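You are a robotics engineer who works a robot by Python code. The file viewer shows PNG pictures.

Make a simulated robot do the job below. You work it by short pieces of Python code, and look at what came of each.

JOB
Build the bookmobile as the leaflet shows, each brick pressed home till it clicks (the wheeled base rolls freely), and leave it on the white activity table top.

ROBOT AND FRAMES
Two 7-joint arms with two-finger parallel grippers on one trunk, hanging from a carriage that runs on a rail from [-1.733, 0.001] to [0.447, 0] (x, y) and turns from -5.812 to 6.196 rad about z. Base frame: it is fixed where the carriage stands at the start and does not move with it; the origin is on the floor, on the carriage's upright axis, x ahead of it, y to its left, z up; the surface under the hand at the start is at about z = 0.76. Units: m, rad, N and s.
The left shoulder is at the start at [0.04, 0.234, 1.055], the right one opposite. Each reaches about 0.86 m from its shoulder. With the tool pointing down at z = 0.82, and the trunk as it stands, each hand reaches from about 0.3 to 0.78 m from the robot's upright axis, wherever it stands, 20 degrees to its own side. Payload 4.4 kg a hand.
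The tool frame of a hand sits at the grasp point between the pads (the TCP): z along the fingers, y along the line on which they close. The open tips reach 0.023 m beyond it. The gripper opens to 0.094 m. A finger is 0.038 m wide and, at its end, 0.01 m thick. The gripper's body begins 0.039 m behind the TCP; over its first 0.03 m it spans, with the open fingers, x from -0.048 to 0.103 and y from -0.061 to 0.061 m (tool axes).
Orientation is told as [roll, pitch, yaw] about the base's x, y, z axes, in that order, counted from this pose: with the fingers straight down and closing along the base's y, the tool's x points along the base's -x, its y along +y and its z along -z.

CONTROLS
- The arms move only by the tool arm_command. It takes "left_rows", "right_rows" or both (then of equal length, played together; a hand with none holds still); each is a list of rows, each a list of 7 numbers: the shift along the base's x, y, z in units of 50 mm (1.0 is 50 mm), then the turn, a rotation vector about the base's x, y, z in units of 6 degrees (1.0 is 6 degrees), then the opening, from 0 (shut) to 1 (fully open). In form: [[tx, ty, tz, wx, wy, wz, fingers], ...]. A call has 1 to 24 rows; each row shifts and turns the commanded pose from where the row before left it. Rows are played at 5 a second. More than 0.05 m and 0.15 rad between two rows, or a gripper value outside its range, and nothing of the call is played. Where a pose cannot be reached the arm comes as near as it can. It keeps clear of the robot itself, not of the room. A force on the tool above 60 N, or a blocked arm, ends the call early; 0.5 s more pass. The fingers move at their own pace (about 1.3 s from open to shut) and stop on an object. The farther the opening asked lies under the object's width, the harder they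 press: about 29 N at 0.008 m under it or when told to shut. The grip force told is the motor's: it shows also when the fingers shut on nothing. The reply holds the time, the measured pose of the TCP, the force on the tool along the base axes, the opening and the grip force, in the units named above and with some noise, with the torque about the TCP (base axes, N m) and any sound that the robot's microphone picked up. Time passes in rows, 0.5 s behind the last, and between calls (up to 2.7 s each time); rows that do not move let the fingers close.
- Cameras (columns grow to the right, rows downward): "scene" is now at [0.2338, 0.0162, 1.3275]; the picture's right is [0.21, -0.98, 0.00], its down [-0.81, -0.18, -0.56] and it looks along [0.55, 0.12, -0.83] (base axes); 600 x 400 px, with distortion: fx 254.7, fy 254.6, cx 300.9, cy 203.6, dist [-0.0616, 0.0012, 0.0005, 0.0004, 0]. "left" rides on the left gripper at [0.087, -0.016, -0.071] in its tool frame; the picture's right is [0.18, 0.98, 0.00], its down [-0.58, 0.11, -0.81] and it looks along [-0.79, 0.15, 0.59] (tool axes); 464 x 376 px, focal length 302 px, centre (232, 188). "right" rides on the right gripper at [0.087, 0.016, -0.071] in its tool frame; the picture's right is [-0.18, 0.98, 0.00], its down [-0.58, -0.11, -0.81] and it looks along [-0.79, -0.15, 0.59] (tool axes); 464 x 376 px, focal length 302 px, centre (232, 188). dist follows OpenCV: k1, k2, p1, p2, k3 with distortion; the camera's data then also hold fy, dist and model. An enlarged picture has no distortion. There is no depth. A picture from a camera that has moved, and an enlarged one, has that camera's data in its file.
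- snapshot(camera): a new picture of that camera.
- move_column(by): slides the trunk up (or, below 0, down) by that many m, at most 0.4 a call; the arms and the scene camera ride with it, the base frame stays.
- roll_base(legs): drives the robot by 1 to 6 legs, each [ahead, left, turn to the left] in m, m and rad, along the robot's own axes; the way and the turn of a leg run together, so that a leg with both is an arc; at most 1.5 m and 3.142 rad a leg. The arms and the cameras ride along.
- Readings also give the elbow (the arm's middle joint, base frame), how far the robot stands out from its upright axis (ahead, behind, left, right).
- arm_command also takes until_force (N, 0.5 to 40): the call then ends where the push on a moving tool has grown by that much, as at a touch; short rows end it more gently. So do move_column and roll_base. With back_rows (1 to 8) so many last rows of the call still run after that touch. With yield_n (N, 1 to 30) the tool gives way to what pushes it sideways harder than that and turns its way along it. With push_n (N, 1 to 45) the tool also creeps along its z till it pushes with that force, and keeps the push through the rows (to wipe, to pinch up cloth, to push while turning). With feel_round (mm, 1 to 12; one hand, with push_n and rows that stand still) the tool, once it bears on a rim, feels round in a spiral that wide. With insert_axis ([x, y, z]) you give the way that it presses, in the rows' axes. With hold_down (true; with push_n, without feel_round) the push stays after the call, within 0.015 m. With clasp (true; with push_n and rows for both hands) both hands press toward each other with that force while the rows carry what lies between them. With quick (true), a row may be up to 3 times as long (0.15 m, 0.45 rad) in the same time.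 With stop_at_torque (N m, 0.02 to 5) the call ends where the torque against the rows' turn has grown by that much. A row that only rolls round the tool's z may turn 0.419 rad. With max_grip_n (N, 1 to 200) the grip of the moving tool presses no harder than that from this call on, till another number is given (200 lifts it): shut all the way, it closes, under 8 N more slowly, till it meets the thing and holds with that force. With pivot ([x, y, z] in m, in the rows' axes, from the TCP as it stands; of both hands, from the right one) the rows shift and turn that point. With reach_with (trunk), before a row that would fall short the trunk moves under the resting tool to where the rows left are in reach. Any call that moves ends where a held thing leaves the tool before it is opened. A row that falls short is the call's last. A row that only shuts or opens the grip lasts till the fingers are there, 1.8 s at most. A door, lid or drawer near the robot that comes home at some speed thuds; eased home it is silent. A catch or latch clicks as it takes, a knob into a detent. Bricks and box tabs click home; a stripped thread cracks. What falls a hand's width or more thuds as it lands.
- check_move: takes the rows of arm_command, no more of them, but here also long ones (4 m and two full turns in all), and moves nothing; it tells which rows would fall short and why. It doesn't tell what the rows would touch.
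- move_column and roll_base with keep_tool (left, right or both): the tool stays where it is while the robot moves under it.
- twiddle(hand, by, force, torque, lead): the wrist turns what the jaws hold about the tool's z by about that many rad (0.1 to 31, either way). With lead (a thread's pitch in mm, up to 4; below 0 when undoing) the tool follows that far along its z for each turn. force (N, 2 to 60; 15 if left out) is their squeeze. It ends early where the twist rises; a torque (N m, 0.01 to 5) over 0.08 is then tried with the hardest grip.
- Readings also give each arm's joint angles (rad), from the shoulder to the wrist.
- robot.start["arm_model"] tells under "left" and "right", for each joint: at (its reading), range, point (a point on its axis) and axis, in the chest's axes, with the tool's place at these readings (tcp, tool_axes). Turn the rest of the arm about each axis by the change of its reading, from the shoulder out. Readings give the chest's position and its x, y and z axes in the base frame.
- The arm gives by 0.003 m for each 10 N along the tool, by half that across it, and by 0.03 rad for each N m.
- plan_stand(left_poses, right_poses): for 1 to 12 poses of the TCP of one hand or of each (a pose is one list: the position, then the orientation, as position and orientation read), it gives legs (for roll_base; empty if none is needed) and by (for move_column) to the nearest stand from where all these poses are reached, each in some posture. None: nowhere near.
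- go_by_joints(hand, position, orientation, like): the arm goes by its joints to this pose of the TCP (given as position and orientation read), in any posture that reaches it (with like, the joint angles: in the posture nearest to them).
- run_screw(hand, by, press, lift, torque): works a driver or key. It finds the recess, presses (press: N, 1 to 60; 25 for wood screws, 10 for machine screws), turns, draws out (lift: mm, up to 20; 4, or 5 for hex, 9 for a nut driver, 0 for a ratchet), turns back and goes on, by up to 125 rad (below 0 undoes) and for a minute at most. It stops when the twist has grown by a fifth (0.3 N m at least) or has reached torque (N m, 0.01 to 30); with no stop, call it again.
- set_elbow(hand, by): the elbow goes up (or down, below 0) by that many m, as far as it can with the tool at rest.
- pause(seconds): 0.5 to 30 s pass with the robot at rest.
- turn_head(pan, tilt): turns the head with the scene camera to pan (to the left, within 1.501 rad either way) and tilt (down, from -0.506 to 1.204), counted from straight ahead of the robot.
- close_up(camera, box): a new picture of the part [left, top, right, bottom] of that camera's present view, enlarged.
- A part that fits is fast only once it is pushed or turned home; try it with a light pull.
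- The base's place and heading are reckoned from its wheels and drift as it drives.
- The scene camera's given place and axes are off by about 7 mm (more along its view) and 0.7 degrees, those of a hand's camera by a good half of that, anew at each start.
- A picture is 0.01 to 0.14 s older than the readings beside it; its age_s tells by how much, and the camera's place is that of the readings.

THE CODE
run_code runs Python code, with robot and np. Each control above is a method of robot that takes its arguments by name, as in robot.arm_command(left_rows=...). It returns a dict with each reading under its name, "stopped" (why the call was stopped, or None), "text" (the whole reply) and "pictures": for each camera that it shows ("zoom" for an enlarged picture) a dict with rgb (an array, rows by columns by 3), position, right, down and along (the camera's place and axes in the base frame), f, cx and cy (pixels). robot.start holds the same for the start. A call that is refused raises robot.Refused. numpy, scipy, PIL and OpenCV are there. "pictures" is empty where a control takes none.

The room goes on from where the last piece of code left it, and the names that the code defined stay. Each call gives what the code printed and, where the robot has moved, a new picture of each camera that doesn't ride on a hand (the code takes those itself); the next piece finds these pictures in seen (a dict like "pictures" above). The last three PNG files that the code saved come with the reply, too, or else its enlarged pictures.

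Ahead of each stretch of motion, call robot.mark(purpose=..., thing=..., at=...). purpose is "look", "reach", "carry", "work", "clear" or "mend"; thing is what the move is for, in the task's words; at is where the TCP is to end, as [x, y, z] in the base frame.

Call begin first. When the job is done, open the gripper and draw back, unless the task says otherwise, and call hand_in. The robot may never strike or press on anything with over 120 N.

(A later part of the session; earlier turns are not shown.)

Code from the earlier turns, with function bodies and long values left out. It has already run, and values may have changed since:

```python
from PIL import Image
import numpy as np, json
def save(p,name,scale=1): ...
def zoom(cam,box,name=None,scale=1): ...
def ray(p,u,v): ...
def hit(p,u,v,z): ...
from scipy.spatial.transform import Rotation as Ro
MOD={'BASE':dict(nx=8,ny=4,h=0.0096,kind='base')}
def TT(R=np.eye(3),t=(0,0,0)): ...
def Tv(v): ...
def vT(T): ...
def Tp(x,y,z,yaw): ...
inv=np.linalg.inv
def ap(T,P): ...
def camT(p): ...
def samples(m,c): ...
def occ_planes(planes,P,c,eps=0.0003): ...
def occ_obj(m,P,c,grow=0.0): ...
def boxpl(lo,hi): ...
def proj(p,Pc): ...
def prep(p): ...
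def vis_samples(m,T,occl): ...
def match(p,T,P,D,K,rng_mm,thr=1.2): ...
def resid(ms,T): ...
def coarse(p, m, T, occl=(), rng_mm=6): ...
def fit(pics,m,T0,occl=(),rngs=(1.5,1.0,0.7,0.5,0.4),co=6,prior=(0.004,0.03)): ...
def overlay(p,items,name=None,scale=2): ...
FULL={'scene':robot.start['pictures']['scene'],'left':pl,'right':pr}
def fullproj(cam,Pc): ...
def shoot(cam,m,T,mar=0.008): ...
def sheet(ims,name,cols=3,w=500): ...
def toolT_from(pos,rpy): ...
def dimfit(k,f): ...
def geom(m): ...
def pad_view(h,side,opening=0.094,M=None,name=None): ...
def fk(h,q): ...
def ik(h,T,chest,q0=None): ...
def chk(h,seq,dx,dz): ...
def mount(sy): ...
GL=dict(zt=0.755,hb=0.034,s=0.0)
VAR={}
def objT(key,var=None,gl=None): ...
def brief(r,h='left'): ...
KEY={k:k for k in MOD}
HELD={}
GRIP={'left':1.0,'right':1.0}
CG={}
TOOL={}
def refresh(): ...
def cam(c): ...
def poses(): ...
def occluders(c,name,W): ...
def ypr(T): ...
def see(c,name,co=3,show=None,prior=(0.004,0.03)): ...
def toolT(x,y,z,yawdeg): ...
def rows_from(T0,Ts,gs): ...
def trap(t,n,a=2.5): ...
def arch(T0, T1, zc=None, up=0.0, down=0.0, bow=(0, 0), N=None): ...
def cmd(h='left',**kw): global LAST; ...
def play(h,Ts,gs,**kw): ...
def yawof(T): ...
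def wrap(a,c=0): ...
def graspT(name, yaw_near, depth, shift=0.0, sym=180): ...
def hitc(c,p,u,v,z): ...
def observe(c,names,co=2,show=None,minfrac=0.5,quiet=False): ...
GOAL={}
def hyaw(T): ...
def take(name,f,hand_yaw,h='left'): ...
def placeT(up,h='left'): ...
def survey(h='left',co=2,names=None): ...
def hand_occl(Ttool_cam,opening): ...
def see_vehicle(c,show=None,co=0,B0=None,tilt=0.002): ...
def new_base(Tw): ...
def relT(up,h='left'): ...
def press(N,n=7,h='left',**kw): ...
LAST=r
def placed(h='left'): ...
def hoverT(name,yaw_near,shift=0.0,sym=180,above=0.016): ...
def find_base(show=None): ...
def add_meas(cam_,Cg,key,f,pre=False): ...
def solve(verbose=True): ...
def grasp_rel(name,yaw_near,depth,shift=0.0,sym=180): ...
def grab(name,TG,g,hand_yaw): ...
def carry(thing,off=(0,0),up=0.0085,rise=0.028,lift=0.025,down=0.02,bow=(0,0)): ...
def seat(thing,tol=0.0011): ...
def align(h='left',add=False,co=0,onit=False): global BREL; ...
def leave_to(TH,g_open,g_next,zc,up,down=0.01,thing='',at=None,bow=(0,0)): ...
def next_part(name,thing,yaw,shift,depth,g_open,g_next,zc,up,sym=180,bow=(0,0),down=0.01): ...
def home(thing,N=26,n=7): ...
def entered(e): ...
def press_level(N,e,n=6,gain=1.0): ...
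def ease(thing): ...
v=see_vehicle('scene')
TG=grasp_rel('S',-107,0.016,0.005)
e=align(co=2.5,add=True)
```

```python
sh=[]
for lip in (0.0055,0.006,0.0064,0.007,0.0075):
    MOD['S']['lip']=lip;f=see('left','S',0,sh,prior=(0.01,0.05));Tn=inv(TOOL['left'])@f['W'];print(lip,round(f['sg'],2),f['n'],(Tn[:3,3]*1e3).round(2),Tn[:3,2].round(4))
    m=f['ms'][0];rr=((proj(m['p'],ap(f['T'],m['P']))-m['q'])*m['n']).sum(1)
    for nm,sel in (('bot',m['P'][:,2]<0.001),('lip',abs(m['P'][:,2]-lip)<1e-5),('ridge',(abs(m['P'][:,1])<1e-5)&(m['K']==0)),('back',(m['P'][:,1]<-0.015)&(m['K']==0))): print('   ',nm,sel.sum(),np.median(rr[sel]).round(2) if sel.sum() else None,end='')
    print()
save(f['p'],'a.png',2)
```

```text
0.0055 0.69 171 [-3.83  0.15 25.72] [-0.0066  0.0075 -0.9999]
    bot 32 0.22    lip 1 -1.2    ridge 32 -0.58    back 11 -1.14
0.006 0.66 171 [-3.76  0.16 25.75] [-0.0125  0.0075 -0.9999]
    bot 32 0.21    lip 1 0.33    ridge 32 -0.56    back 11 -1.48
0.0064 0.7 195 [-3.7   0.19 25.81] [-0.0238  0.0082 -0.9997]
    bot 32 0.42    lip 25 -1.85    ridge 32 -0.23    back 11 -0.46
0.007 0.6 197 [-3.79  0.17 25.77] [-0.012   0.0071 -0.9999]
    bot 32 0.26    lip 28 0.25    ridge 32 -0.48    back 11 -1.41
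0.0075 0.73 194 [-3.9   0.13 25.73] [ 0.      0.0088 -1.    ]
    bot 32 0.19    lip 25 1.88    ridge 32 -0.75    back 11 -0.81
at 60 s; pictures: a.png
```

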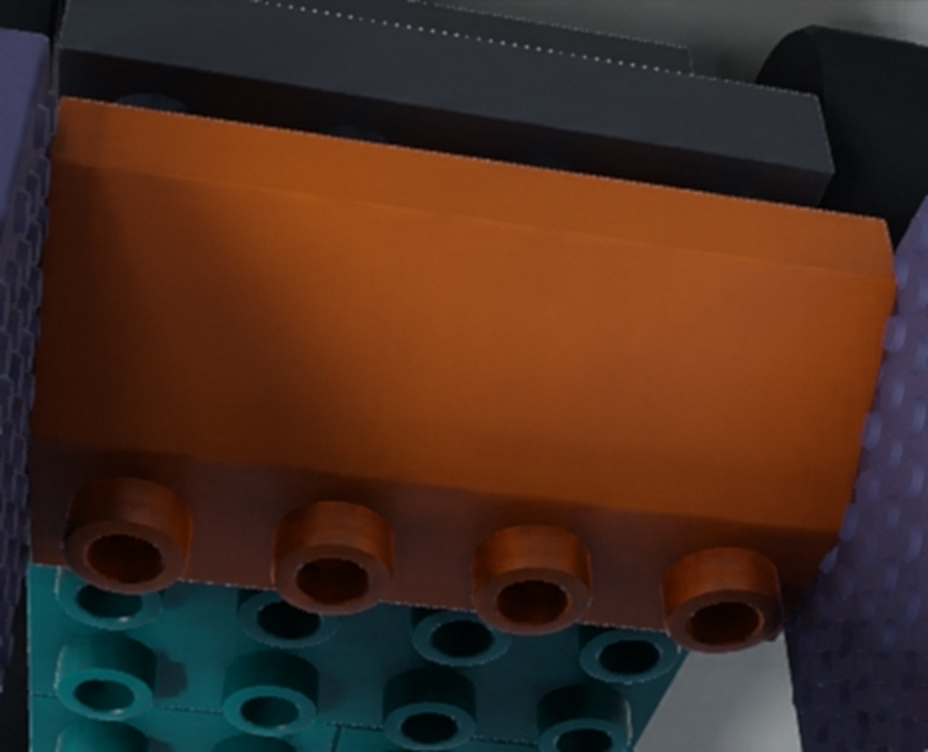

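```python
MOD['S']['lip']=0.00695
import inspect
def fit(pics,m,T0,occl=(),rngs=(1.5,1.0,0.7,0.5,0.4),co=6,prior=(0.004,0.03)):
    T=coarse(pics[0],m,T0,occl,co) if co else T0.copy()
    Ts=T.copy();pw=1/np.r_[[prior[0]]*3,np.ones(3)*prior[1]]
    for rg in rngs:
        P,D,K=vis_samples(m,T,occl)
        if len(P)<20: return None
        ms=[x for x in (match(p,T,P,D,K,rg) for p in pics) if x is not None and len(x['P'])]
        if sum(len(x['P']) for x in ms)<20: return None
        for it in range(4):
            r=resid(ms,T);sg=max(0.15,1.48*np.median(abs(r)))
            J=np.stack([(resid(ms,T@Tv(np.eye(6)[i]*1e-6))-r)/1e-6 for i in range(6)],1)
            w=1/(1+(r/(2*sg))**2);Hh=(J*w[:,None]).T@J/sg**2;e=vT(inv(Ts)@T)
            dv=-np.linalg.solve(Hh+np.diag(pw**2)*9,(J*w[:,None]).T@r/sg**2+9*pw**2*e);T=T@Tv(dv)
    return dict(T=T,H=Hh,sg=sg,n=len(r),tot=sum(x['tot'] for x in ms),ms=ms)
def hprior(name,s):
    Th=inv(TOOL['left'])@poses()[name];p=np.array([0.03,0.03,0.03]);p[np.argmax(abs(Th[1,:3]))]=s;return (0.01,p)
def grab(name,TG,g,hand_yaw):
    A=arch(TOOL['left'],TG,N=4);r=play('left',A+[A[-1]],[GRIP['left']]*4+[g])
    held(name,hand_yaw)
def held(name,hand_yaw):
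    r=LAST;sh=[];f=see('left',name,3,sh,prior=hprior(name,0.003));Th=inv(TOOL['left'])@f['W']
    print('held: d',(f['d']*1e3).round(1),'sg',round(f['sg'],2),'frac',round(f['frac'],2),'in tool',(Th[:3,3]*1e3).round(1),'z axis',Th[:3,2].round(3))
    sheet(sh+[np.asarray(FULL['left']['rgb']).astype(np.uint8)],'b.png',2)
    assert r['stopped'] is None and r['left_grasp_force']>20 and f['frac']>0.5
    take(name,f,hand_yaw)
def align(h='left',add=False,co=0,onit=False):
    global BREL
    sh=[];name,Th=HELD[h];B0=None
    if onit:
        Tw=TOOL[h]@Th;B=poses()['BASE'];B0=B.copy();B0[:2,3]+=Tw[:2,3]-(B@GOAL[name])[:2,3];old=VAR[KEY['BASE']].copy();VAR[KEY['BASE']][:2]=B0[:2,3]
    f=see(h,name,1.5,sh,prior=hprior(name,0.02 if onit else 0.004));Tn=inv(TOOL[h])@f['W'];HELD[h]=(name,Tn)
    if onit: VAR[KEY['BASE']][:]=old
    print('in-hand change',(vT(inv(Th)@Tn)*1e3).round(1),'pos in tool',(Tn[:3,3]*1e3).round(1),'sg',round(f['sg'],2),'frac',round(f['frac'],2))
    v=see_vehicle(h,sh,co,B0);BREL=v['W']
    if add and v['sg']<0.8: add_meas(h,CG[h],KEY['BASE'],v)
    Tv_=inv(BREL)@f['W'];G=GOAL[name];e=np.r_[Tv_[:3,3]-G[:3,3],vT(Tv_@inv(G))[3:]]
    print(name,'OFF goal u,v,z mm; mrad',(e*1e3).round(2))
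    sheet(sh[:4]+[np.asarray(FULL['left']['rgb']).astype(np.uint8),np.asarray(zoom('right',[190,95,350,225])['rgb']).astype(np.uint8)[::-1,::-1]],'a.png')
    assert v['sg']<0.95 and f['sg']<1.1
    return e
Th=HELD['left'][1].copy();Th[:3,:3]=Ro.from_rotvec([0,Th[0,2],0]).as_matrix()@Th[:3,:3];print(Th[:3,2]);HELD['left']=('S',Th)
e=align(co=2.5)
e=seat('orange slope brick')
if entered(e): print(home('orange slope brick',30))
```

```text
[-0.00000146  0.00860308 -0.99996299]
in-hand change [ 0.  -0.2  0.   1.5 -2.   1.2] pos in tool [-4.   0.2 25.8] sg 0.61 frac 0.82
left  vehicle d [-0.3  0.8  1.4 -0.1 -1.5 -1.1] +- [0.1 0.1 0.1 1.7 1.7 1.8] sg 0.61 n 295 / 298
S OFF goal u,v,z mm; mrad [ 3.07 -1.56  9.22  3.    1.68  5.4 ]
t 60.4 stopped None | position=[0.641, 0.0643, 0.8244] orientation=[0.005, 0.0, -1.57] contact_force=[-0.6, 0.6, 0.2] torque=[0.01, -0.02, 0.02] opening=0.0627 grasp_force=29.1 elbow=[0.5222, 0.368, 1.0111]
   >> left joints allow a turn about the tool's z of: [2.793, -3.491]
   miss mm [-0.13  0.43 -0.97] mrad [-0.6  3.1 -3.2]
in-hand change [-0.1  0.1  0.1  0.8  1.4 -1.3] pos in tool [-3.9  0.1 25.7] sg 0.6 frac 0.82
left  vehicle d [-0.3  1.2 -0.4  0.2 -1.9 -0.8] +- [0.1 0.1 0.1 1.6 1.6 1.7] sg 0.51 n 301 / 301
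S OFF goal u,v,z mm; mrad [ 0.49 -0.13  7.06  4.07  0.18 -4.86]
t 62.0 stopped stopped in row 5 (left hand): the force on the tool changed by as much as was asked; the commanded pose now lies on the row's line, as far along as the tool got | position=[0.6405, 0.0646, 0.8215] orientation=[0.012, 0.001, -1.562] contact_force=[0.0, -0.2, 0.3] torque=[-0.02, 0.06, -0.04] opening=0.0627 grasp_force=29.1 elbow=[0.5236, 0.3662, 1.0083]
   >> left joints allow a turn about the tool's z of: [2.793, -3.491] | stopped in row 5 (left hand): the force on the tool changed by as much as was asked; the commanded pose now lies on the row's line, as far along as the tool got
   miss mm [0.5  0.76 4.59] mrad [ 4.5 -3.6  3.2]
in-hand change [-0.   0.   0.   0.6  0.1  0.2] pos in tool [-3.9  0.1 25.7] sg 0.59 frac 0.82
left  vehicle d [ 0.1  0.2  0.   0.5 -2.2  5.8] +- [0.1 0.1 0.1 1.6 1.7 2. ] sg 0.54 n 281 / 282
S OFF goal u,v,z mm; mrad [ 0.49  0.07  3.65 -3.77 -4.75 -3.21]
t 63.5 stopped None | position=[0.6407, 0.063, 0.8179] orientation=[0.008, -0.006, -1.566] contact_force=[-5.7, -0.3, 29.5] torque=[-0.07, 0.3, -0.03] opening=0.0627 grasp_force=28.8 elbow=[0.5227, 0.3657, 1.0048]
   >> left joints allow a turn about the tool's z of: [2.793, -3.665] | heard: click
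in-hand change [-0.  -0.   0.   2.8  3.4 -0.2] pos in tool [-3.9  0.1 25.7] sg 0.55 frac 0.83
left  vehicle d [-2.2 -0.1  0.2  0.6 -0.7  3.6] +- [0.1 0.1 0.1 1.7 1.8 2.3] sg 0.56 n 215 / 215
S OFF goal u,v,z mm; mrad [ 0.29  0.02  0.19  1.95 -0.5  -3.42]
t 64.5 stopped None | position=[0.6395, 0.0627, 0.8179] orientation=[0.012, 0.004, -1.564] contact_force=[-0.1, 0.0, -2.0] torque=[0.08, -0.01, -0.03] opening=0.0627 grasp_force=29.1 elbow=[0.5224, 0.368, 1.0059]
   >> left joints allow a turn about the tool's z of: [2.793, -3.491]
in-hand change [ 0.   0.   0.   0.1  1.3 -1.3] pos in tool [-3.9  0.1 25.7] sg 0.51 frac 0.83
left  vehicle d [-1.3  1.1  1.1 -0.  -2.   4.3] +- [0.1 0.1 0.1 1.7 1.8 2.2] sg 0.54 n 232 / 232
S OFF goal u,v,z mm; mrad [ 0.51  0.07  0.41  1.38 -7.22 -2.49]
True
at 65 s; pictures: scene, a.png
```

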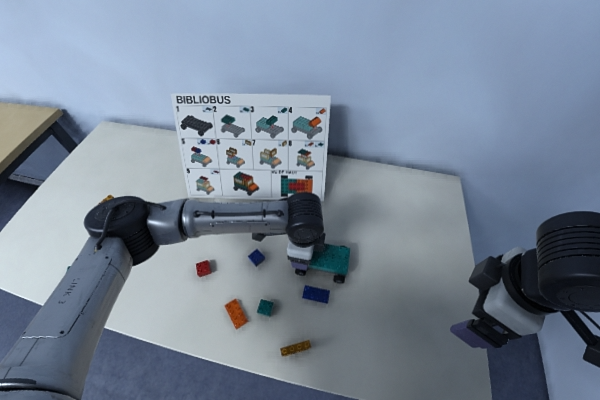

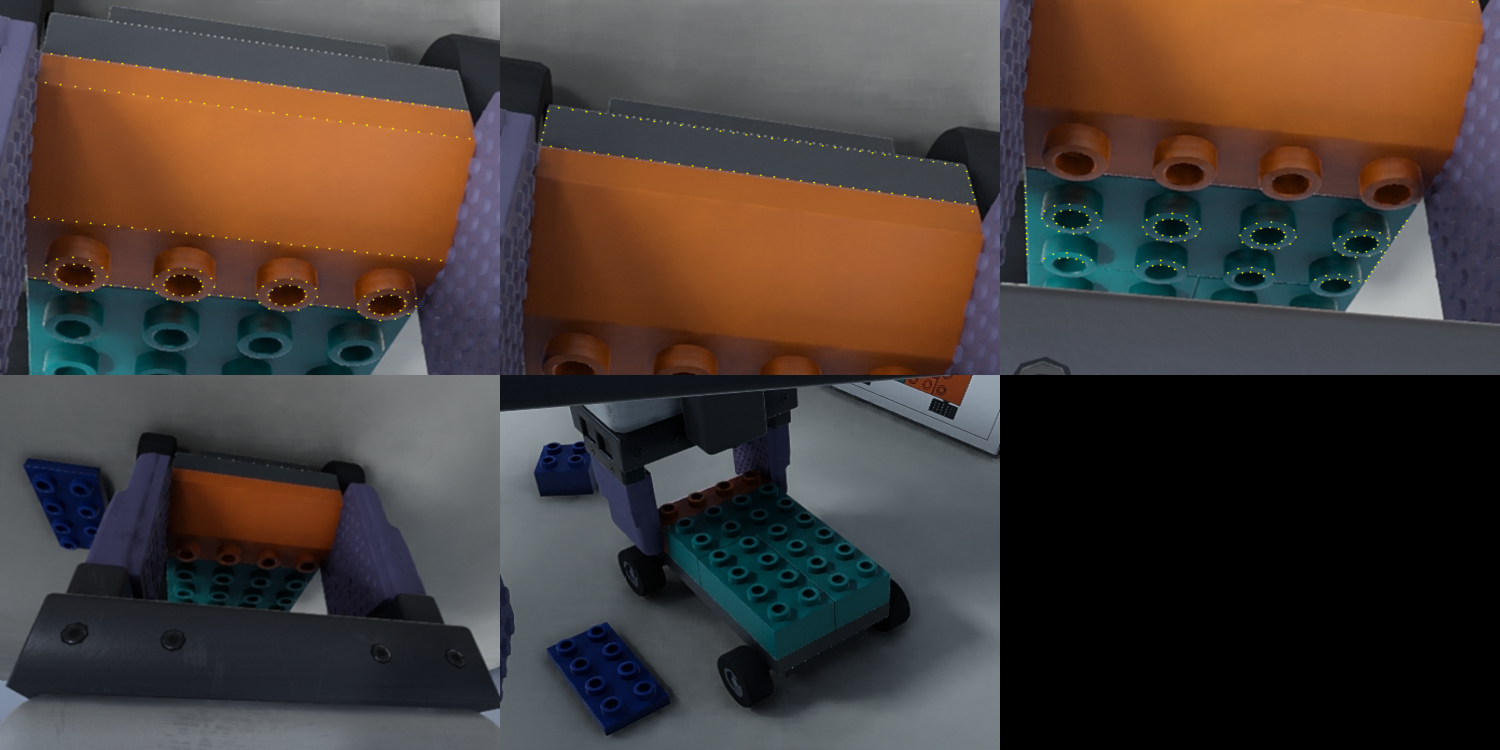

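```python
def ease(thing):
    robot.mark(purpose='clear',thing=thing,at=(TOOL['left'][:3,3]+[0,0,0.04]).tolist())
    dz=LAST['left_contact_force'][2]*0.00046
    r=cmd(left_rows=[[0,0,dz/0.05/2,0,0,0,GRIP['left']]]*2);refresh();return align(onit=True)
def home(thing,N=26,n=7):
    r=press(N,n);e=align(onit=True)
    if 'click' in str(r.get('heard')) and e[2]<0.0007: ease(thing);return True
    return False
next_part('R','red 2x2 brick',-57,0.0,0.012,0.83,0.52,0.86,0.026,sym=90)
v=see_vehicle('scene');add_meas('scene',CG['scene'],KEY['BASE'],v);E=solve(False)
z=zoom('right',[215,95,315,185]);Image.fromarray(np.asarray(z['rgb']).astype(np.uint8)[::-1,::-1]).resize((928,752)).save('b.png')
```

```text
pre-check scene [-0.1  0.3 -0.3  0.3 -1.2 -4.6] 0.17 1.0
t 65.3 stopped None | position=[0.6396, 0.0626, 0.8184] orientation=[0.012, 0.004, -1.564] contact_force=[0.0, -0.1, 1.1] torque=[-0.01, 0.01, -0.01] opening=0.0779 grasp_force=0.1 elbow=[0.5247, 0.3676, 1.0062]
   >> left joints allow a turn about the tool's z of: [2.793, -3.491]
13 every row is in reach
t 68.3 stopped None | position=[0.5537, 0.3072, 0.8217] orientation=[-0.002, 0.0, -1.001] contact_force=[0.0, -0.7, -0.3] torque=[-0.01, 0.0, 0.02] opening=0.0489 grasp_force=0.0 elbow=[0.3566, 0.5586, 1.0486]
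   >> left joints allow a turn about the tool's z of: [2.967, -2.967]
   miss mm [-0.34  1.31  1.43] mrad [-1.7  2.2 -3.4]
left R d [0.7 0.4 1.3 7.2 3.  0.8] sg 0.45 n 209 0.99 
right vehicle d [-2.  -0.7 -0.2  0.7  4.   6.5] +- [0.2 0.1 0.1 0.9 0.8 0.6] sg 0.34 n 1327 / 1341
scene vehicle d [ 1.   1.3  0.  -0.4  1.9  2. ] +- [0.  0.1 0.2 1.2 1.3 0.6] sg 0.25 n 1359 / 1365
at 68 s; pictures: scene, a.png, b.png
```

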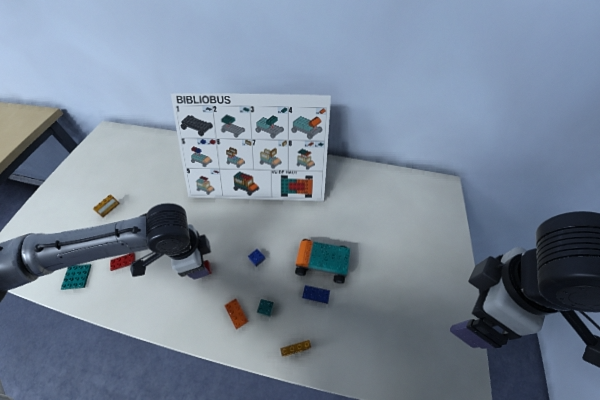

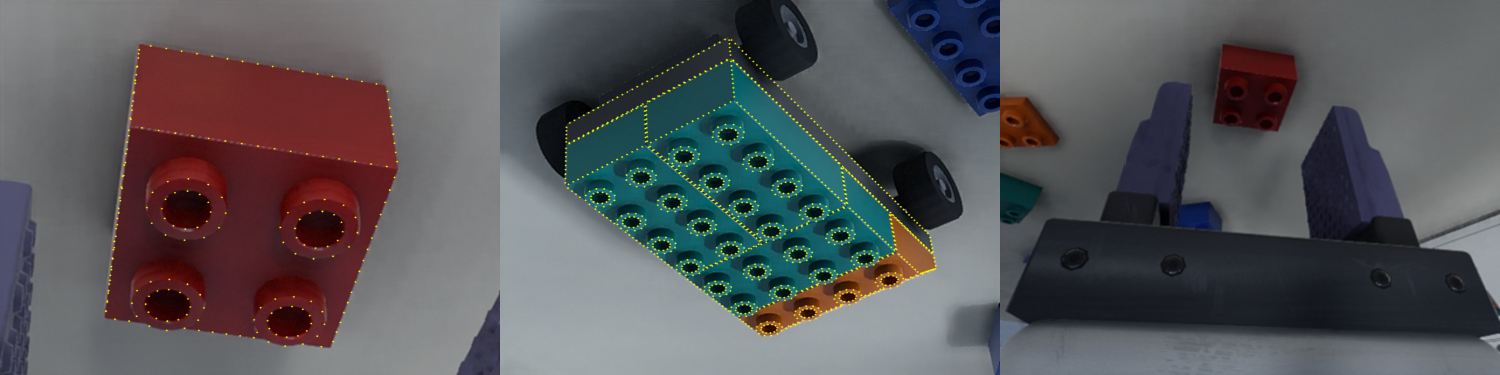

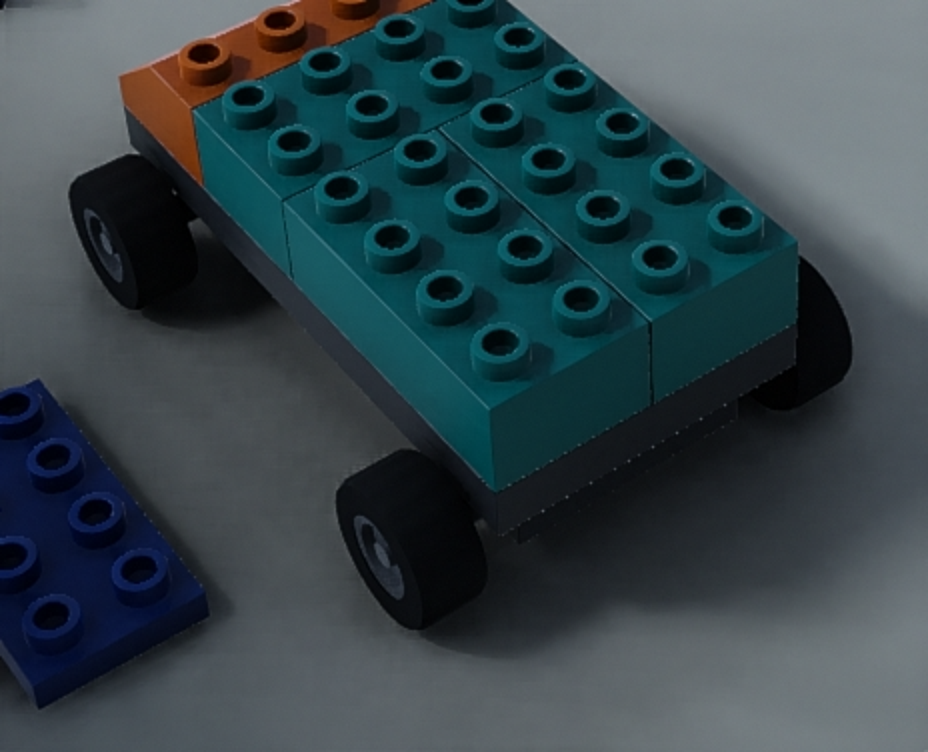

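```python
TG=grasp_rel('R',-57,0.012,0.0015,90);grab('R',TG,0.15,-90)
r=carry('red 2x2 brick',rise=0.014,lift=0.02,down=0.003)
e=align(co=2.5,add=True)
```

```text
R seen d [0.4 0.3 1.1 6.8 2.6 0.7] sg 0.44 frac 0.98
t 70.4 stopped None | position=[0.5542, 0.3062, 0.7902] orientation=[-0.002, 0.0, -0.994] contact_force=[0.1, 0.6, 0.3] torque=[0.0, -0.01, 0.0] opening=0.0306 grasp_force=29.0 elbow=[0.3617, 0.5557, 1.0292]
   >> left joints allow a turn about the tool's z of: [2.967, -3.142]
   miss mm [ 0.29 -1.82 -1.46] mrad [-1.2  0.8  5.3]
held: d [ 1.3 -0.2 -0.1 -0.7  1.5  3.2] sg 0.5 frac 0.63 in tool [-0.7  0.3 29.9] z axis [-0.002 -0.001 -1.   ]
15 every row is in reach
t 73.9 stopped None | position=[0.6437, -0.0348, 0.8497] orientation=[0.006, -0.002, -1.561] contact_force=[-0.6, -0.1, 0.1] torque=[0.02, -0.01, 0.0] opening=0.0306 grasp_force=29.1 elbow=[0.5528, 0.2798, 1.0184]
   >> left joints allow a turn about the tool's z of: [2.793, -3.491]
   miss mm [1.49 1.03 0.17] mrad [ 2.3 -6.1 -2.7]
in-hand change [-0.4 -0.1  0.4 -1.6  2.  -0.4] pos in tool [-0.3  0.2 29.5] sg 0.83 frac 0.64
left  vehicle d [ 0.8 -0.7 -0.3 -0.8 -0.2 -2.3] +- [0.1 0.  0.1 1.7 1.9 1.3] sg 0.7 n 386 / 304
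R OFF goal u,v,z mm; mrad [ 0.73 -1.03  9.32 -3.64 -4.04 -0.74]
at 74 s; pictures: scene, b.png, a.png
```

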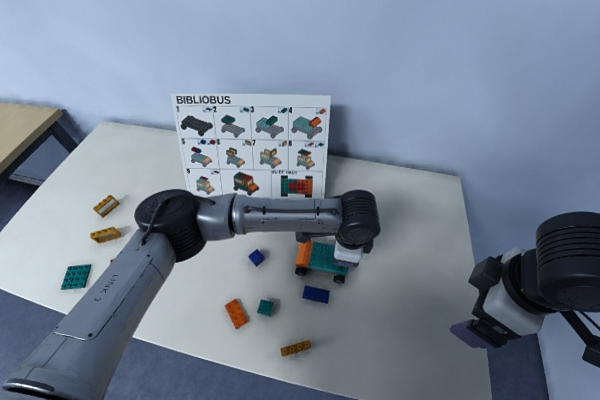

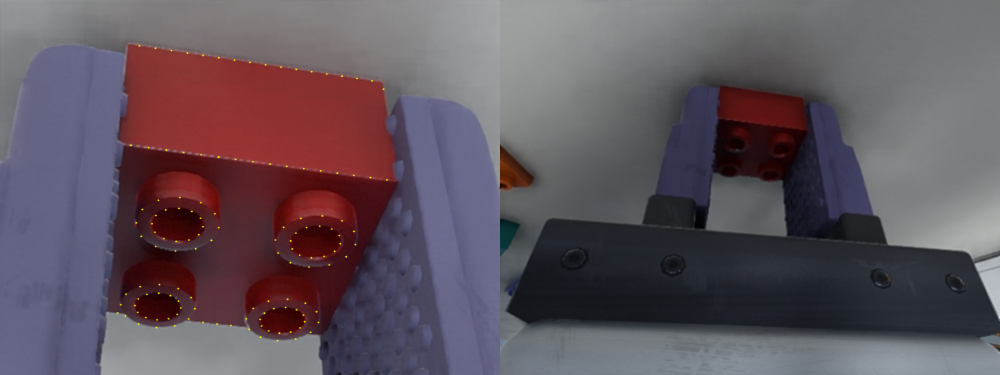

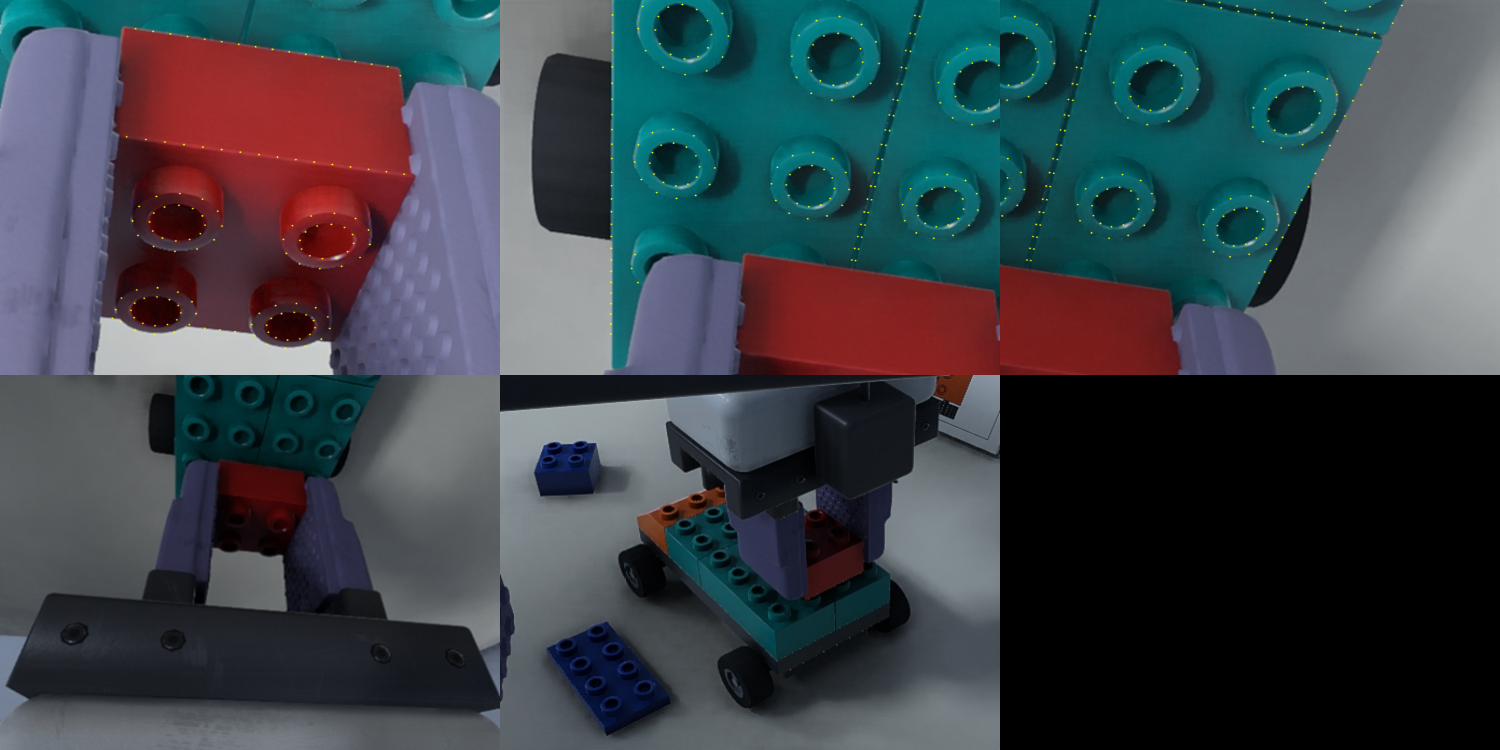

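```python
e=seat('red 2x2 brick')
if entered(e): print(home('red 2x2 brick',22))
```

```text
t 74.8 stopped None | position=[0.6411, -0.0367, 0.8468] orientation=[-0.004, -0.003, -1.562] contact_force=[1.1, 0.0, 0.1] torque=[-0.02, 0.03, 0.0] opening=0.0306 grasp_force=29.2 elbow=[0.551, 0.2753, 1.0186]
   >> left joints allow a turn about the tool's z of: [2.793, -3.491]
   miss mm [-1.88  0.19  0.56] mrad [ 2.3  3.2 -0.8]
in-hand change [-0.1 -0.   0.  -1.1  0.9 -0.7] pos in tool [-0.2  0.2 29.5] sg 0.69 frac 0.63
left  vehicle d [ 0.5  1.2  0.5 -0.5 -0.1 -3. ] +- [0.1 0.  0.1 1.7 1.9 1.3] sg 0.74 n 369 / 311
R OFF goal u,v,z mm; mrad [ 0.66  0.05  6.04  4.   -3.33 -0.81]
t 76.5 stopped stopped in row 5 (left hand): the force on the tool changed by as much as was asked; the commanded pose now lies on the row's line, as far along as the tool got | position=[0.6394, -0.0362, 0.8443] orientation=[0.007, -0.011, -1.56] contact_force=[0.1, 0.3, -0.4] torque=[-0.02, 0.02, -0.04] opening=0.0306 grasp_force=29.1 elbow=[0.548, 0.2792, 1.0116]
   >> left joints allow a turn about the tool's z of: [2.793, -3.491] | stopped in row 5 (left hand): the force on the tool changed by as much as was asked; the commanded pose now lies on the row's line, as far along as the tool got
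   miss mm [1.13 0.79 3.5 ] mrad [-4.9 -4.8 -0.2]
in-hand change [ 0.  -0.  -0.  -1.4  1.  -0.9] pos in tool [-0.3  0.2 29.6] sg 0.69 frac 0.63
left  vehicle d [ 1.   0.1  0.5 -0.9 -0.  -1.6] +- [0.1 0.  0.1 1.6 1.9 1.3] sg 0.68 n 387 / 320
R OFF goal u,v,z mm; mrad [ 0.01 -0.05  2.95 -2.9   3.76 -2.53]
t 78.2 stopped None | position=[0.6412, -0.038, 0.8401] orientation=[0.002, -0.008, -1.564] contact_force=[-4.2, 0.1, 20.3] torque=[0.13, 0.23, 0.04] opening=0.0306 grasp_force=29.2 elbow=[0.5473, 0.2788, 1.0112]
   >> left joints allow a turn about the tool's z of: [2.793, -3.491] | heard: click
in-hand change [ 0.3  0.1 -0.3  1.3  1.5  0.2] pos in tool [-0.6  0.3 29.8] sg 0.76 frac 0.64
left  vehicle d [-1.8  0.7  1.8 -0.9  0.2 -0.4] +- [0.1 0.  0.1 1.6 1.8 1.2] sg 0.65 n 391 / 318
R OFF goal u,v,z mm; mrad [-0.34 -0.18 -0.17  0.29  2.41 -3.77]
t 79.0 stopped None | position=[0.6419, -0.0369, 0.8396] orientation=[0.002, -0.006, -1.566] contact_force=[-0.4, 0.1, -0.2] torque=[0.02, 0.03, -0.01] opening=0.0306 grasp_force=28.9 elbow=[0.5468, 0.2769, 1.0086]
   >> left joints allow a turn about the tool's z of: [2.793, -3.491]
in-hand change [-0.   0.   0.   0.7 -0.4  1.3] pos in tool [-0.6  0.3 29.8] sg 0.79 frac 0.63
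left  vehicle d [ 0.8  1.   0.7 -0.7 -0.  -0.5] +- [0.1 0.  0.1 1.6 1.8 1.1] sg 0.59 n 402 / 320
R OFF goal u,v,z mm; mrad [-0.29 -0.17 -0.18  0.29  0.04 -2.67]
True
at 79 s; pictures: scene, a.png
```

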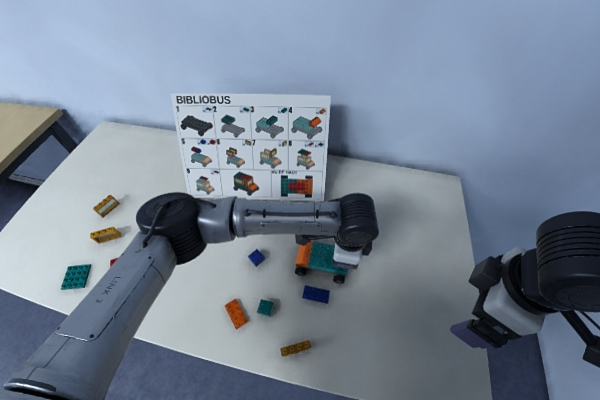

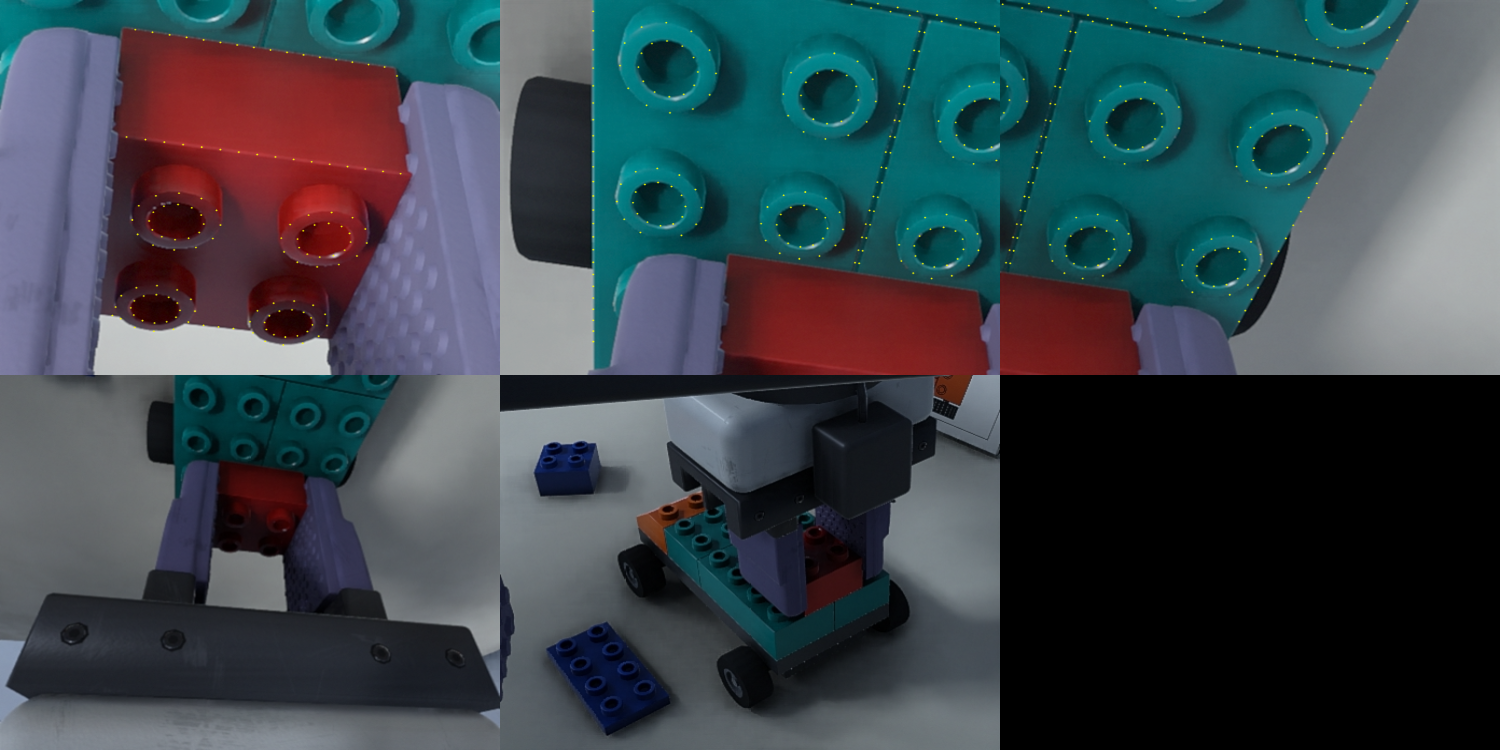

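```python
next_part('B','blue 2x2 brick',-120,0.006,0.012,0.5,0.5,0.872,0.022,sym=90)
v=see_vehicle('scene');add_meas('scene',CG['scene'],KEY['BASE'],v);E=solve(False)
TG=grasp_rel('B',-120,0.012,0.006,90);grab('B',TG,0.15,-90)
r=carry('blue 2x2 brick',off=(0.003,0),rise=0.014,lift=0.035,down=0.003)
e=align(co=2.5,add=True)
```

```text
pre-check scene [ 0.2  0.1  0.3 -0.9 -3.9 -0.2] 0.17 0.99
pre-check right [-0.9  1.6 -1.2 -1.  -3.8  3.9] 0.22 0.98
t 80.1 stopped None | position=[0.6414, -0.0376, 0.8407] orientation=[0.002, -0.006, -1.566] contact_force=[-0.4, 0.3, 0.2] torque=[0.02, 0.01, 0.0] opening=0.0475 grasp_force=0.1 elbow=[0.5504, 0.2782, 1.0137]
   >> left joints allow a turn about the tool's z of: [2.793, -3.491]
12 every row is in reach
t 82.8 stopped None | position=[0.6156, 0.1857, 0.8227] orientation=[0.003, -0.007, -2.152] contact_force=[0.1, 0.4, -0.4] torque=[-0.02, -0.02, -0.03] opening=0.0475 grasp_force=0.0 elbow=[0.4657, 0.4721, 1.0281]
   >> left joints allow a turn about the tool's z of: [2.094, -4.189]
   miss mm [-0.68  0.96  0.47] mrad [-7.   0.5  2.7]
left B d [-0.2 -0.6 -0.4 11.9  4.6  6.3] sg 0.58 n 207 0.98 
right vehicle d [-1.3 -0.6 -0.2  0.6  4.2 -1.8] +- [0.2 0.1 0.2 1.  0.8 0.6] sg 0.41 n 1296 / 1312
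scene vehicle d [ 1.   1.  -0.5  0.2  2.5  1.9] +- [0.  0.1 0.2 1.1 1.2 0.6] sg 0.27 n 1396 / 1417
B seen d [-0.1 -0.4 -0.4 11.2  5.1  5.8] sg 0.52 frac 0.99
t 84.8 stopped None | position=[0.6169, 0.185, 0.7895] orientation=[-0.002, 0.0, -2.151] contact_force=[0.0, 0.2, 0.5] torque=[-0.01, -0.01, 0.02] opening=0.0304 grasp_force=28.2 elbow=[0.4638, 0.4665, 1.0099]
   >> left joints allow a turn about the tool's z of: [2.094, -4.363]
   miss mm [ 1.05 -1.48 -0.25] mrad [ 3.3  0.8 -3. ]
held: d [ 0.6  1.7 -0.6  3.   1.6  2.9] sg 0.56 frac 0.62 in tool [-6.1  0.5 30.2] z axis [ 0.001 -0.006 -1.   ]
11 every row is in reach
t 87.5 stopped None | position=[0.6428, 0.0037, 0.8506] orientation=[-0.006, -0.001, -1.565] contact_force=[0.0, -0.1, 0.1] torque=[-0.03, 0.01, -0.02] opening=0.0304 grasp_force=28.8 elbow=[0.5403, 0.3154, 1.0167]
   >> left joints allow a turn about the tool's z of: [2.793, -3.316]
   miss mm [-0.2   1.21  1.94] mrad [-0.8  1.2 -2.7]
in-hand change [-0.5 -0.2  0.4 -6.6  1.1 -2.8] pos in tool [-5.5  0.3 29.7] sg 0.7 frac 0.63
left  vehicle d [ 0.9  1.4  0.2 -0.9  0.1 -0.2] +- [0.  0.  0.  1.2 0.8 0.6] sg 0.37 n 533 / 468
B OFF goal u,v,z mm; mrad [ 3.8  -0.95 10.61  8.62 -0.39 -5.25]
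at 87 s; pictures: scene, b.png, a.png
```

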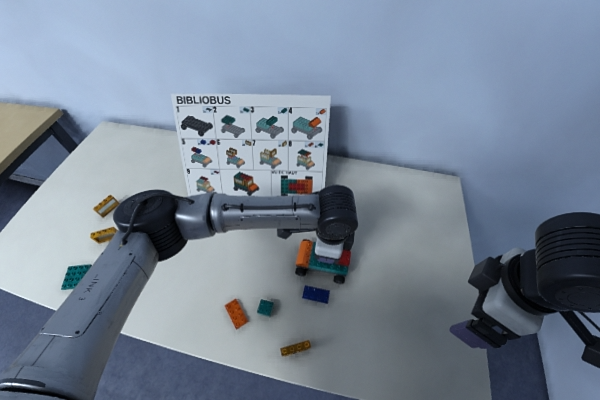

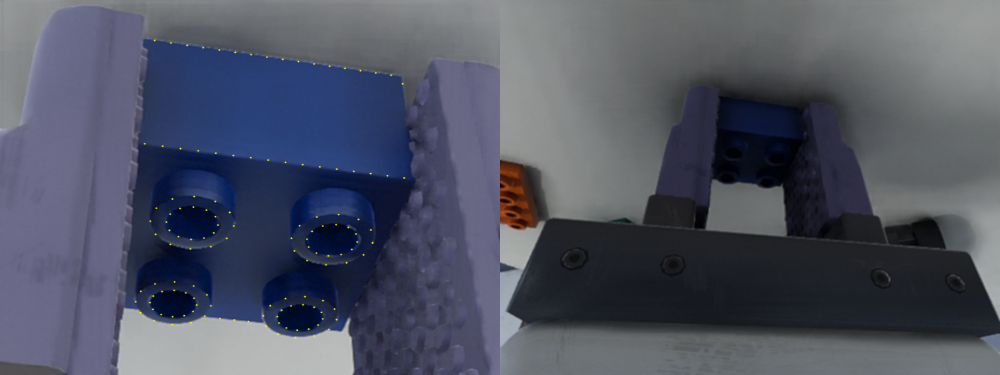

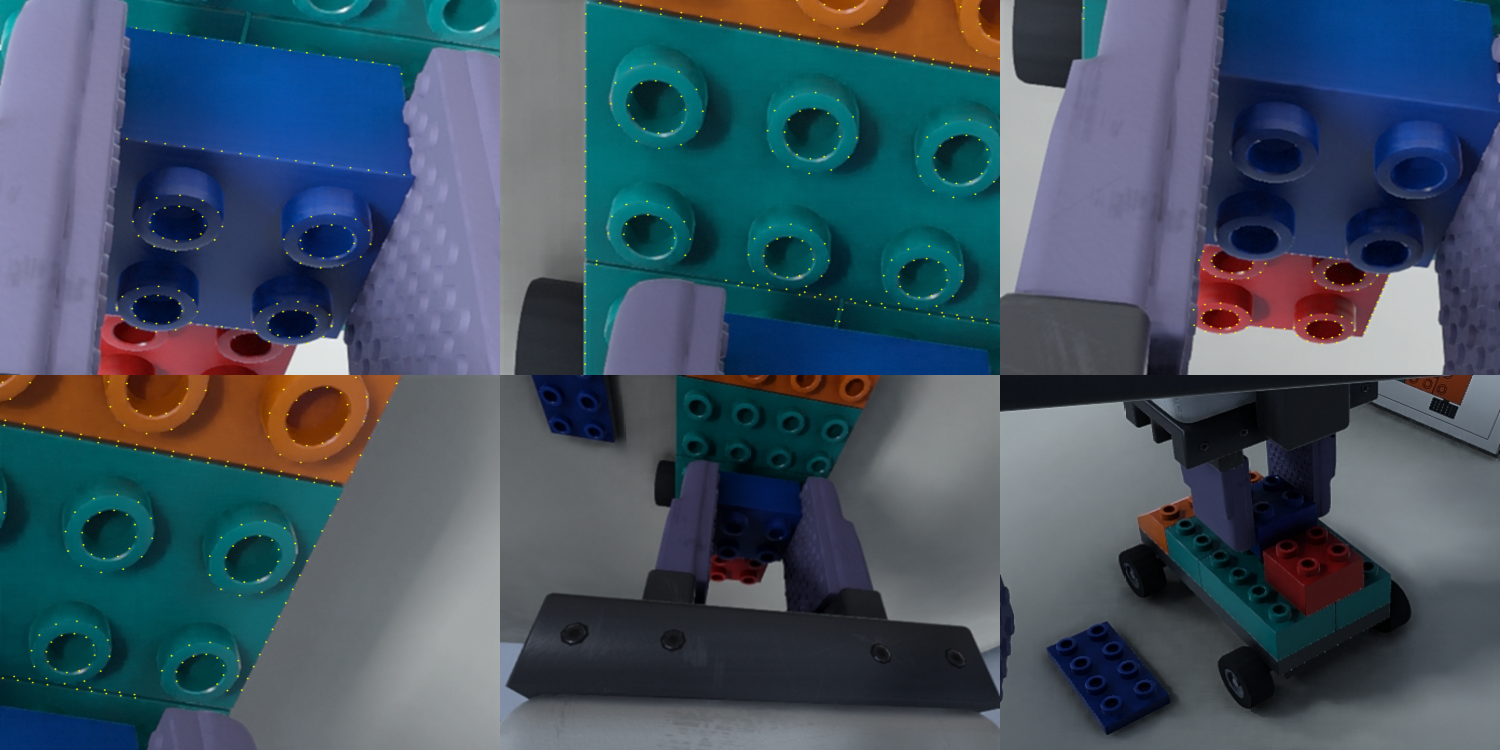

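```python
e=seat('blue 2x2 brick')
if entered(e): print(home('blue 2x2 brick',24))
```

```text
t 88.3 stopped None | position=[0.6412, -0.0001, 0.8465] orientation=[0.003, -0.001, -1.557] contact_force=[0.2, 0.2, -1.1] torque=[0.01, 0.0, 0.02] opening=0.0304 grasp_force=28.9 elbow=[0.5413, 0.3113, 1.0101]
   >> left joints allow a turn about the tool's z of: [2.793, -3.491]
   miss mm [1.7  0.22 0.03] mrad [ 1.  -1.9  4.6]
in-hand change [-0.1 -0.1  0.1 -0.7  0.6 -3.3] pos in tool [-5.4  0.2 29.7] sg 0.56 frac 0.63
left  vehicle d [ 0.8 -0.1  1.1 -1.9  1.1  0.7] +- [0.  0.  0.  1.3 0.9 0.6] sg 0.41 n 513 / 459
B OFF goal u,v,z mm; mrad [ 0.42 -0.33  5.43 -0.15 -2.61  0.38]
t 89.9 stopped stopped in row 5 (left hand): the force on the tool changed by as much as was asked; the commanded pose now lies on the row's line, as far along as the tool got | position=[0.6406, -0.0015, 0.8435] orientation=[0.003, -0.001, -1.557] contact_force=[0.4, -0.4, 1.0] torque=[-0.02, -0.01, 0.01] opening=0.0304 grasp_force=28.8 elbow=[0.5424, 0.3112, 1.0107]
   >> left joints allow a turn about the tool's z of: [2.793, -3.491] | stopped in row 5 (left hand): the force on the tool changed by as much as was asked; the commanded pose now lies on the row's line, as far along as the tool got
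   miss mm [-0.75 -2.33  2.05] mrad [ 1.9  3.1 -1.1]
in-hand change [-0.  -0.   0.  -0.4  0.7 -0.1] pos in tool [-5.4  0.2 29.6] sg 0.66 frac 0.63
left  vehicle d [-1.8  0.8 -0.5 -0.4  1.5  4.7] +- [0.  0.  0.  1.3 0.9 0.6] sg 0.42 n 511 / 451
B OFF goal u,v,z mm; mrad [ 0.35  0.15  3.13  1.98 -3.01 -5.17]
t 91.8 stopped None | position=[0.6409, -0.0035, 0.8416] orientation=[0.003, -0.002, -1.559] contact_force=[-4.8, -0.4, 22.3] torque=[0.06, 0.18, -0.02] opening=0.0304 grasp_force=29.1 elbow=[0.5417, 0.3073, 1.0107]
   >> left joints allow a turn about the tool's z of: [2.793, -3.491] | heard: click
in-hand change [ 0.4  0.2 -0.3  4.   1.5  2.7] pos in tool [-5.8  0.4 29.9] sg 0.9 frac 0.62
left  vehicle d [-2.9  1.   1.  -1.2  1.2  3.8] +- [0.  0.  0.  1.3 0.9 0.6] sg 0.43 n 523 / 460
B OFF goal u,v,z mm; mrad [-0.08 -0.08 -0.   -2.13 -2.14 -3.17]
t 92.6 stopped None | position=[0.6405, -0.0009, 0.8401] orientation=[0.003, -0.001, -1.557] contact_force=[0.8, -0.1, -0.2] torque=[0.02, 0.02, -0.02] opening=0.0304 grasp_force=28.9 elbow=[0.5424, 0.3115, 1.0081]
   >> left joints allow a turn about the tool's z of: [2.793, -3.491]
in-hand change [ 0.   0.  -0.1  1.   1.5  0.9] pos in tool [-5.8  0.4 30. ] sg 0.75 frac 0.63
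left  vehicle d [ 0.3  1.1  0.9 -1.2  0.7  6.7] +- [0.  0.  0.  1.3 0.9 0.6] sg 0.43 n 521 / 456
B OFF goal u,v,z mm; mrad [-0.1  -0.11 -0.06 -3.36 -6.01 -2.08]
True
at 93 s; pictures: scene, a.png
```

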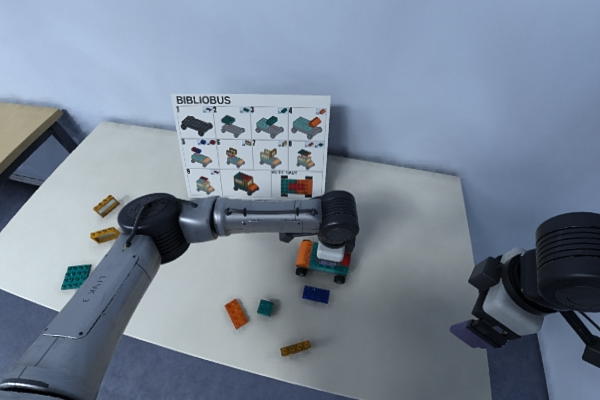

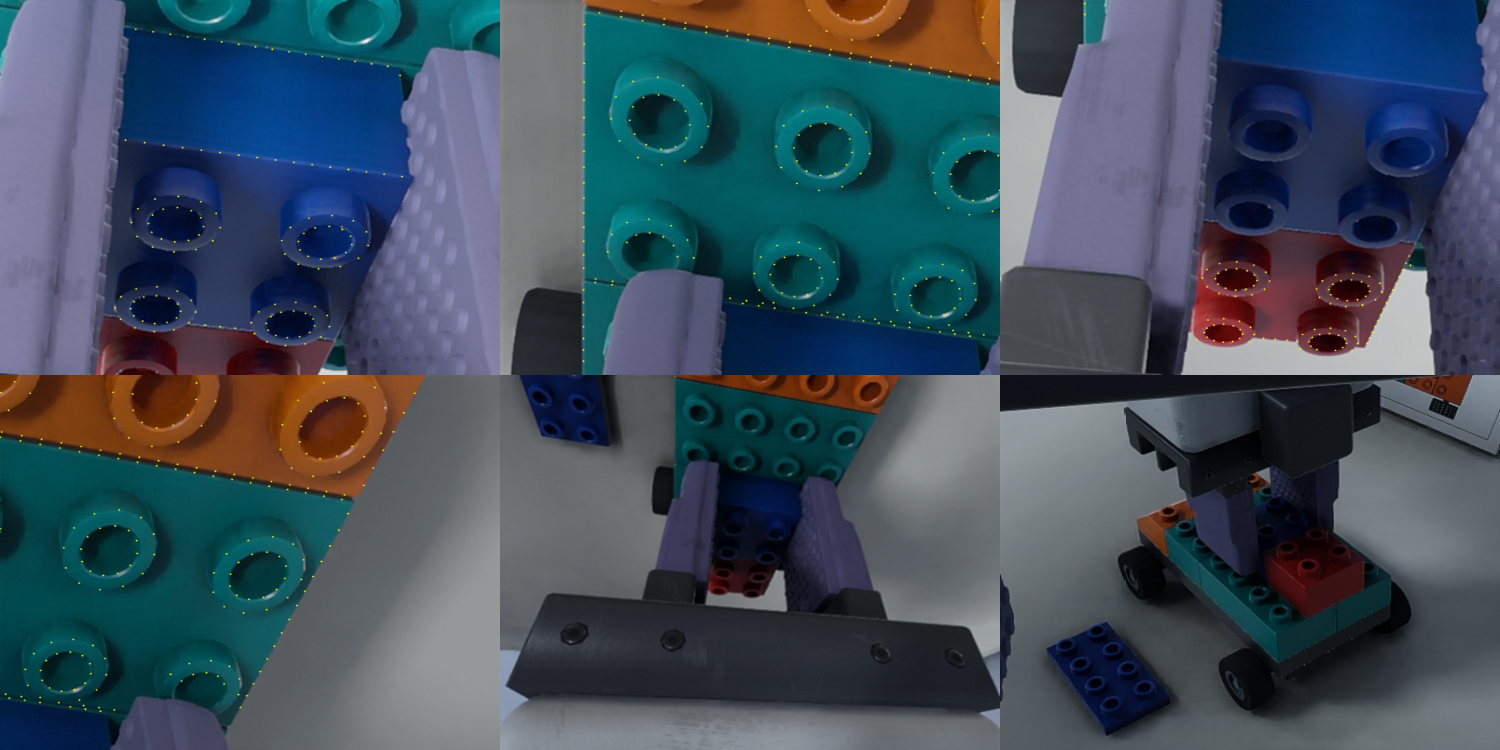

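```python
next_part('W2','yellow window',32,0.0,0.0155,0.5,0.83,0.875,0.022,down=0.004)
v=see_vehicle('scene');add_meas('scene',CG['scene'],KEY['BASE'],v);E=solve()
z=zoom('scene',[285,225,365,290],'b.png')
```

```text
pre-check scene [ 0.6 -0.6  1.3  1.1 -1.7 -1.8] 0.16 0.95
t 93.5 stopped None | position=[0.6405, -0.0009, 0.8403] orientation=[0.003, -0.001, -1.557] contact_force=[-0.6, 0.1, 0.4] torque=[-0.01, -0.02, 0.01] opening=0.0477 grasp_force=0.1 elbow=[0.5416, 0.31, 1.0087]
   >> left joints allow a turn about the tool's z of: [2.793, -3.491]
22 every row is in reach
t 98.3 stopped None | position=[0.5753, 0.6182, 0.8388] orientation=[-0.003, 0.001, 0.563] contact_force=[0.0, -0.2, -0.3] torque=[0.02, 0.0, 0.01] opening=0.0785 grasp_force=0.1 elbow=[0.2637, 0.6022, 1.0974]
   >> left joints allow a turn about the tool's z of: [3.491, -2.269]
   miss mm [-0.3  -1.62 -2.08] mrad [-2.8 -1.4 -2. ]
left W2 d [ 1.8 -0.7 -0.6 -2.2 -3.2  0.4] sg 0.31 n 231 1.0 
right vehicle d [-1.4  0.1 -0.  -0.4  3.6  4.1] +- [0.2 0.1 0.2 1.  0.8 0.7] sg 0.43 n 1295 / 1316
scene vehicle d [ 1.1  0.9 -0.2 -0.3  2.7  1.8] +- [0.  0.1 0.2 1.1 1.2 0.6] sg 0.29 n 1413 / 1436
scene [ 0.3  2.1  1.4  1.3  5.1 -1.7] +- [0.4 0.4 0.5 0.4 0.5 0.6]
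left [-1.2 -0.1 -1.6 -5.4  0.3 -0.5] +- [0.2 0.4 0.4 0.5 0.8 0.6]
right [ 0.1  2.5  2.5  2.6  2.2 -5.6] +- [0.4 0.4 0.5 0.6 0.8 0.7]
zt,hb,s,odo [759.3  31.8  -0.4  -0.4   0.1   0.2] +- [0.5 0.2 0.7 0.3 0.3 0.5] rms 0.8
at 98 s; pictures: scene, a.png, b.png
```

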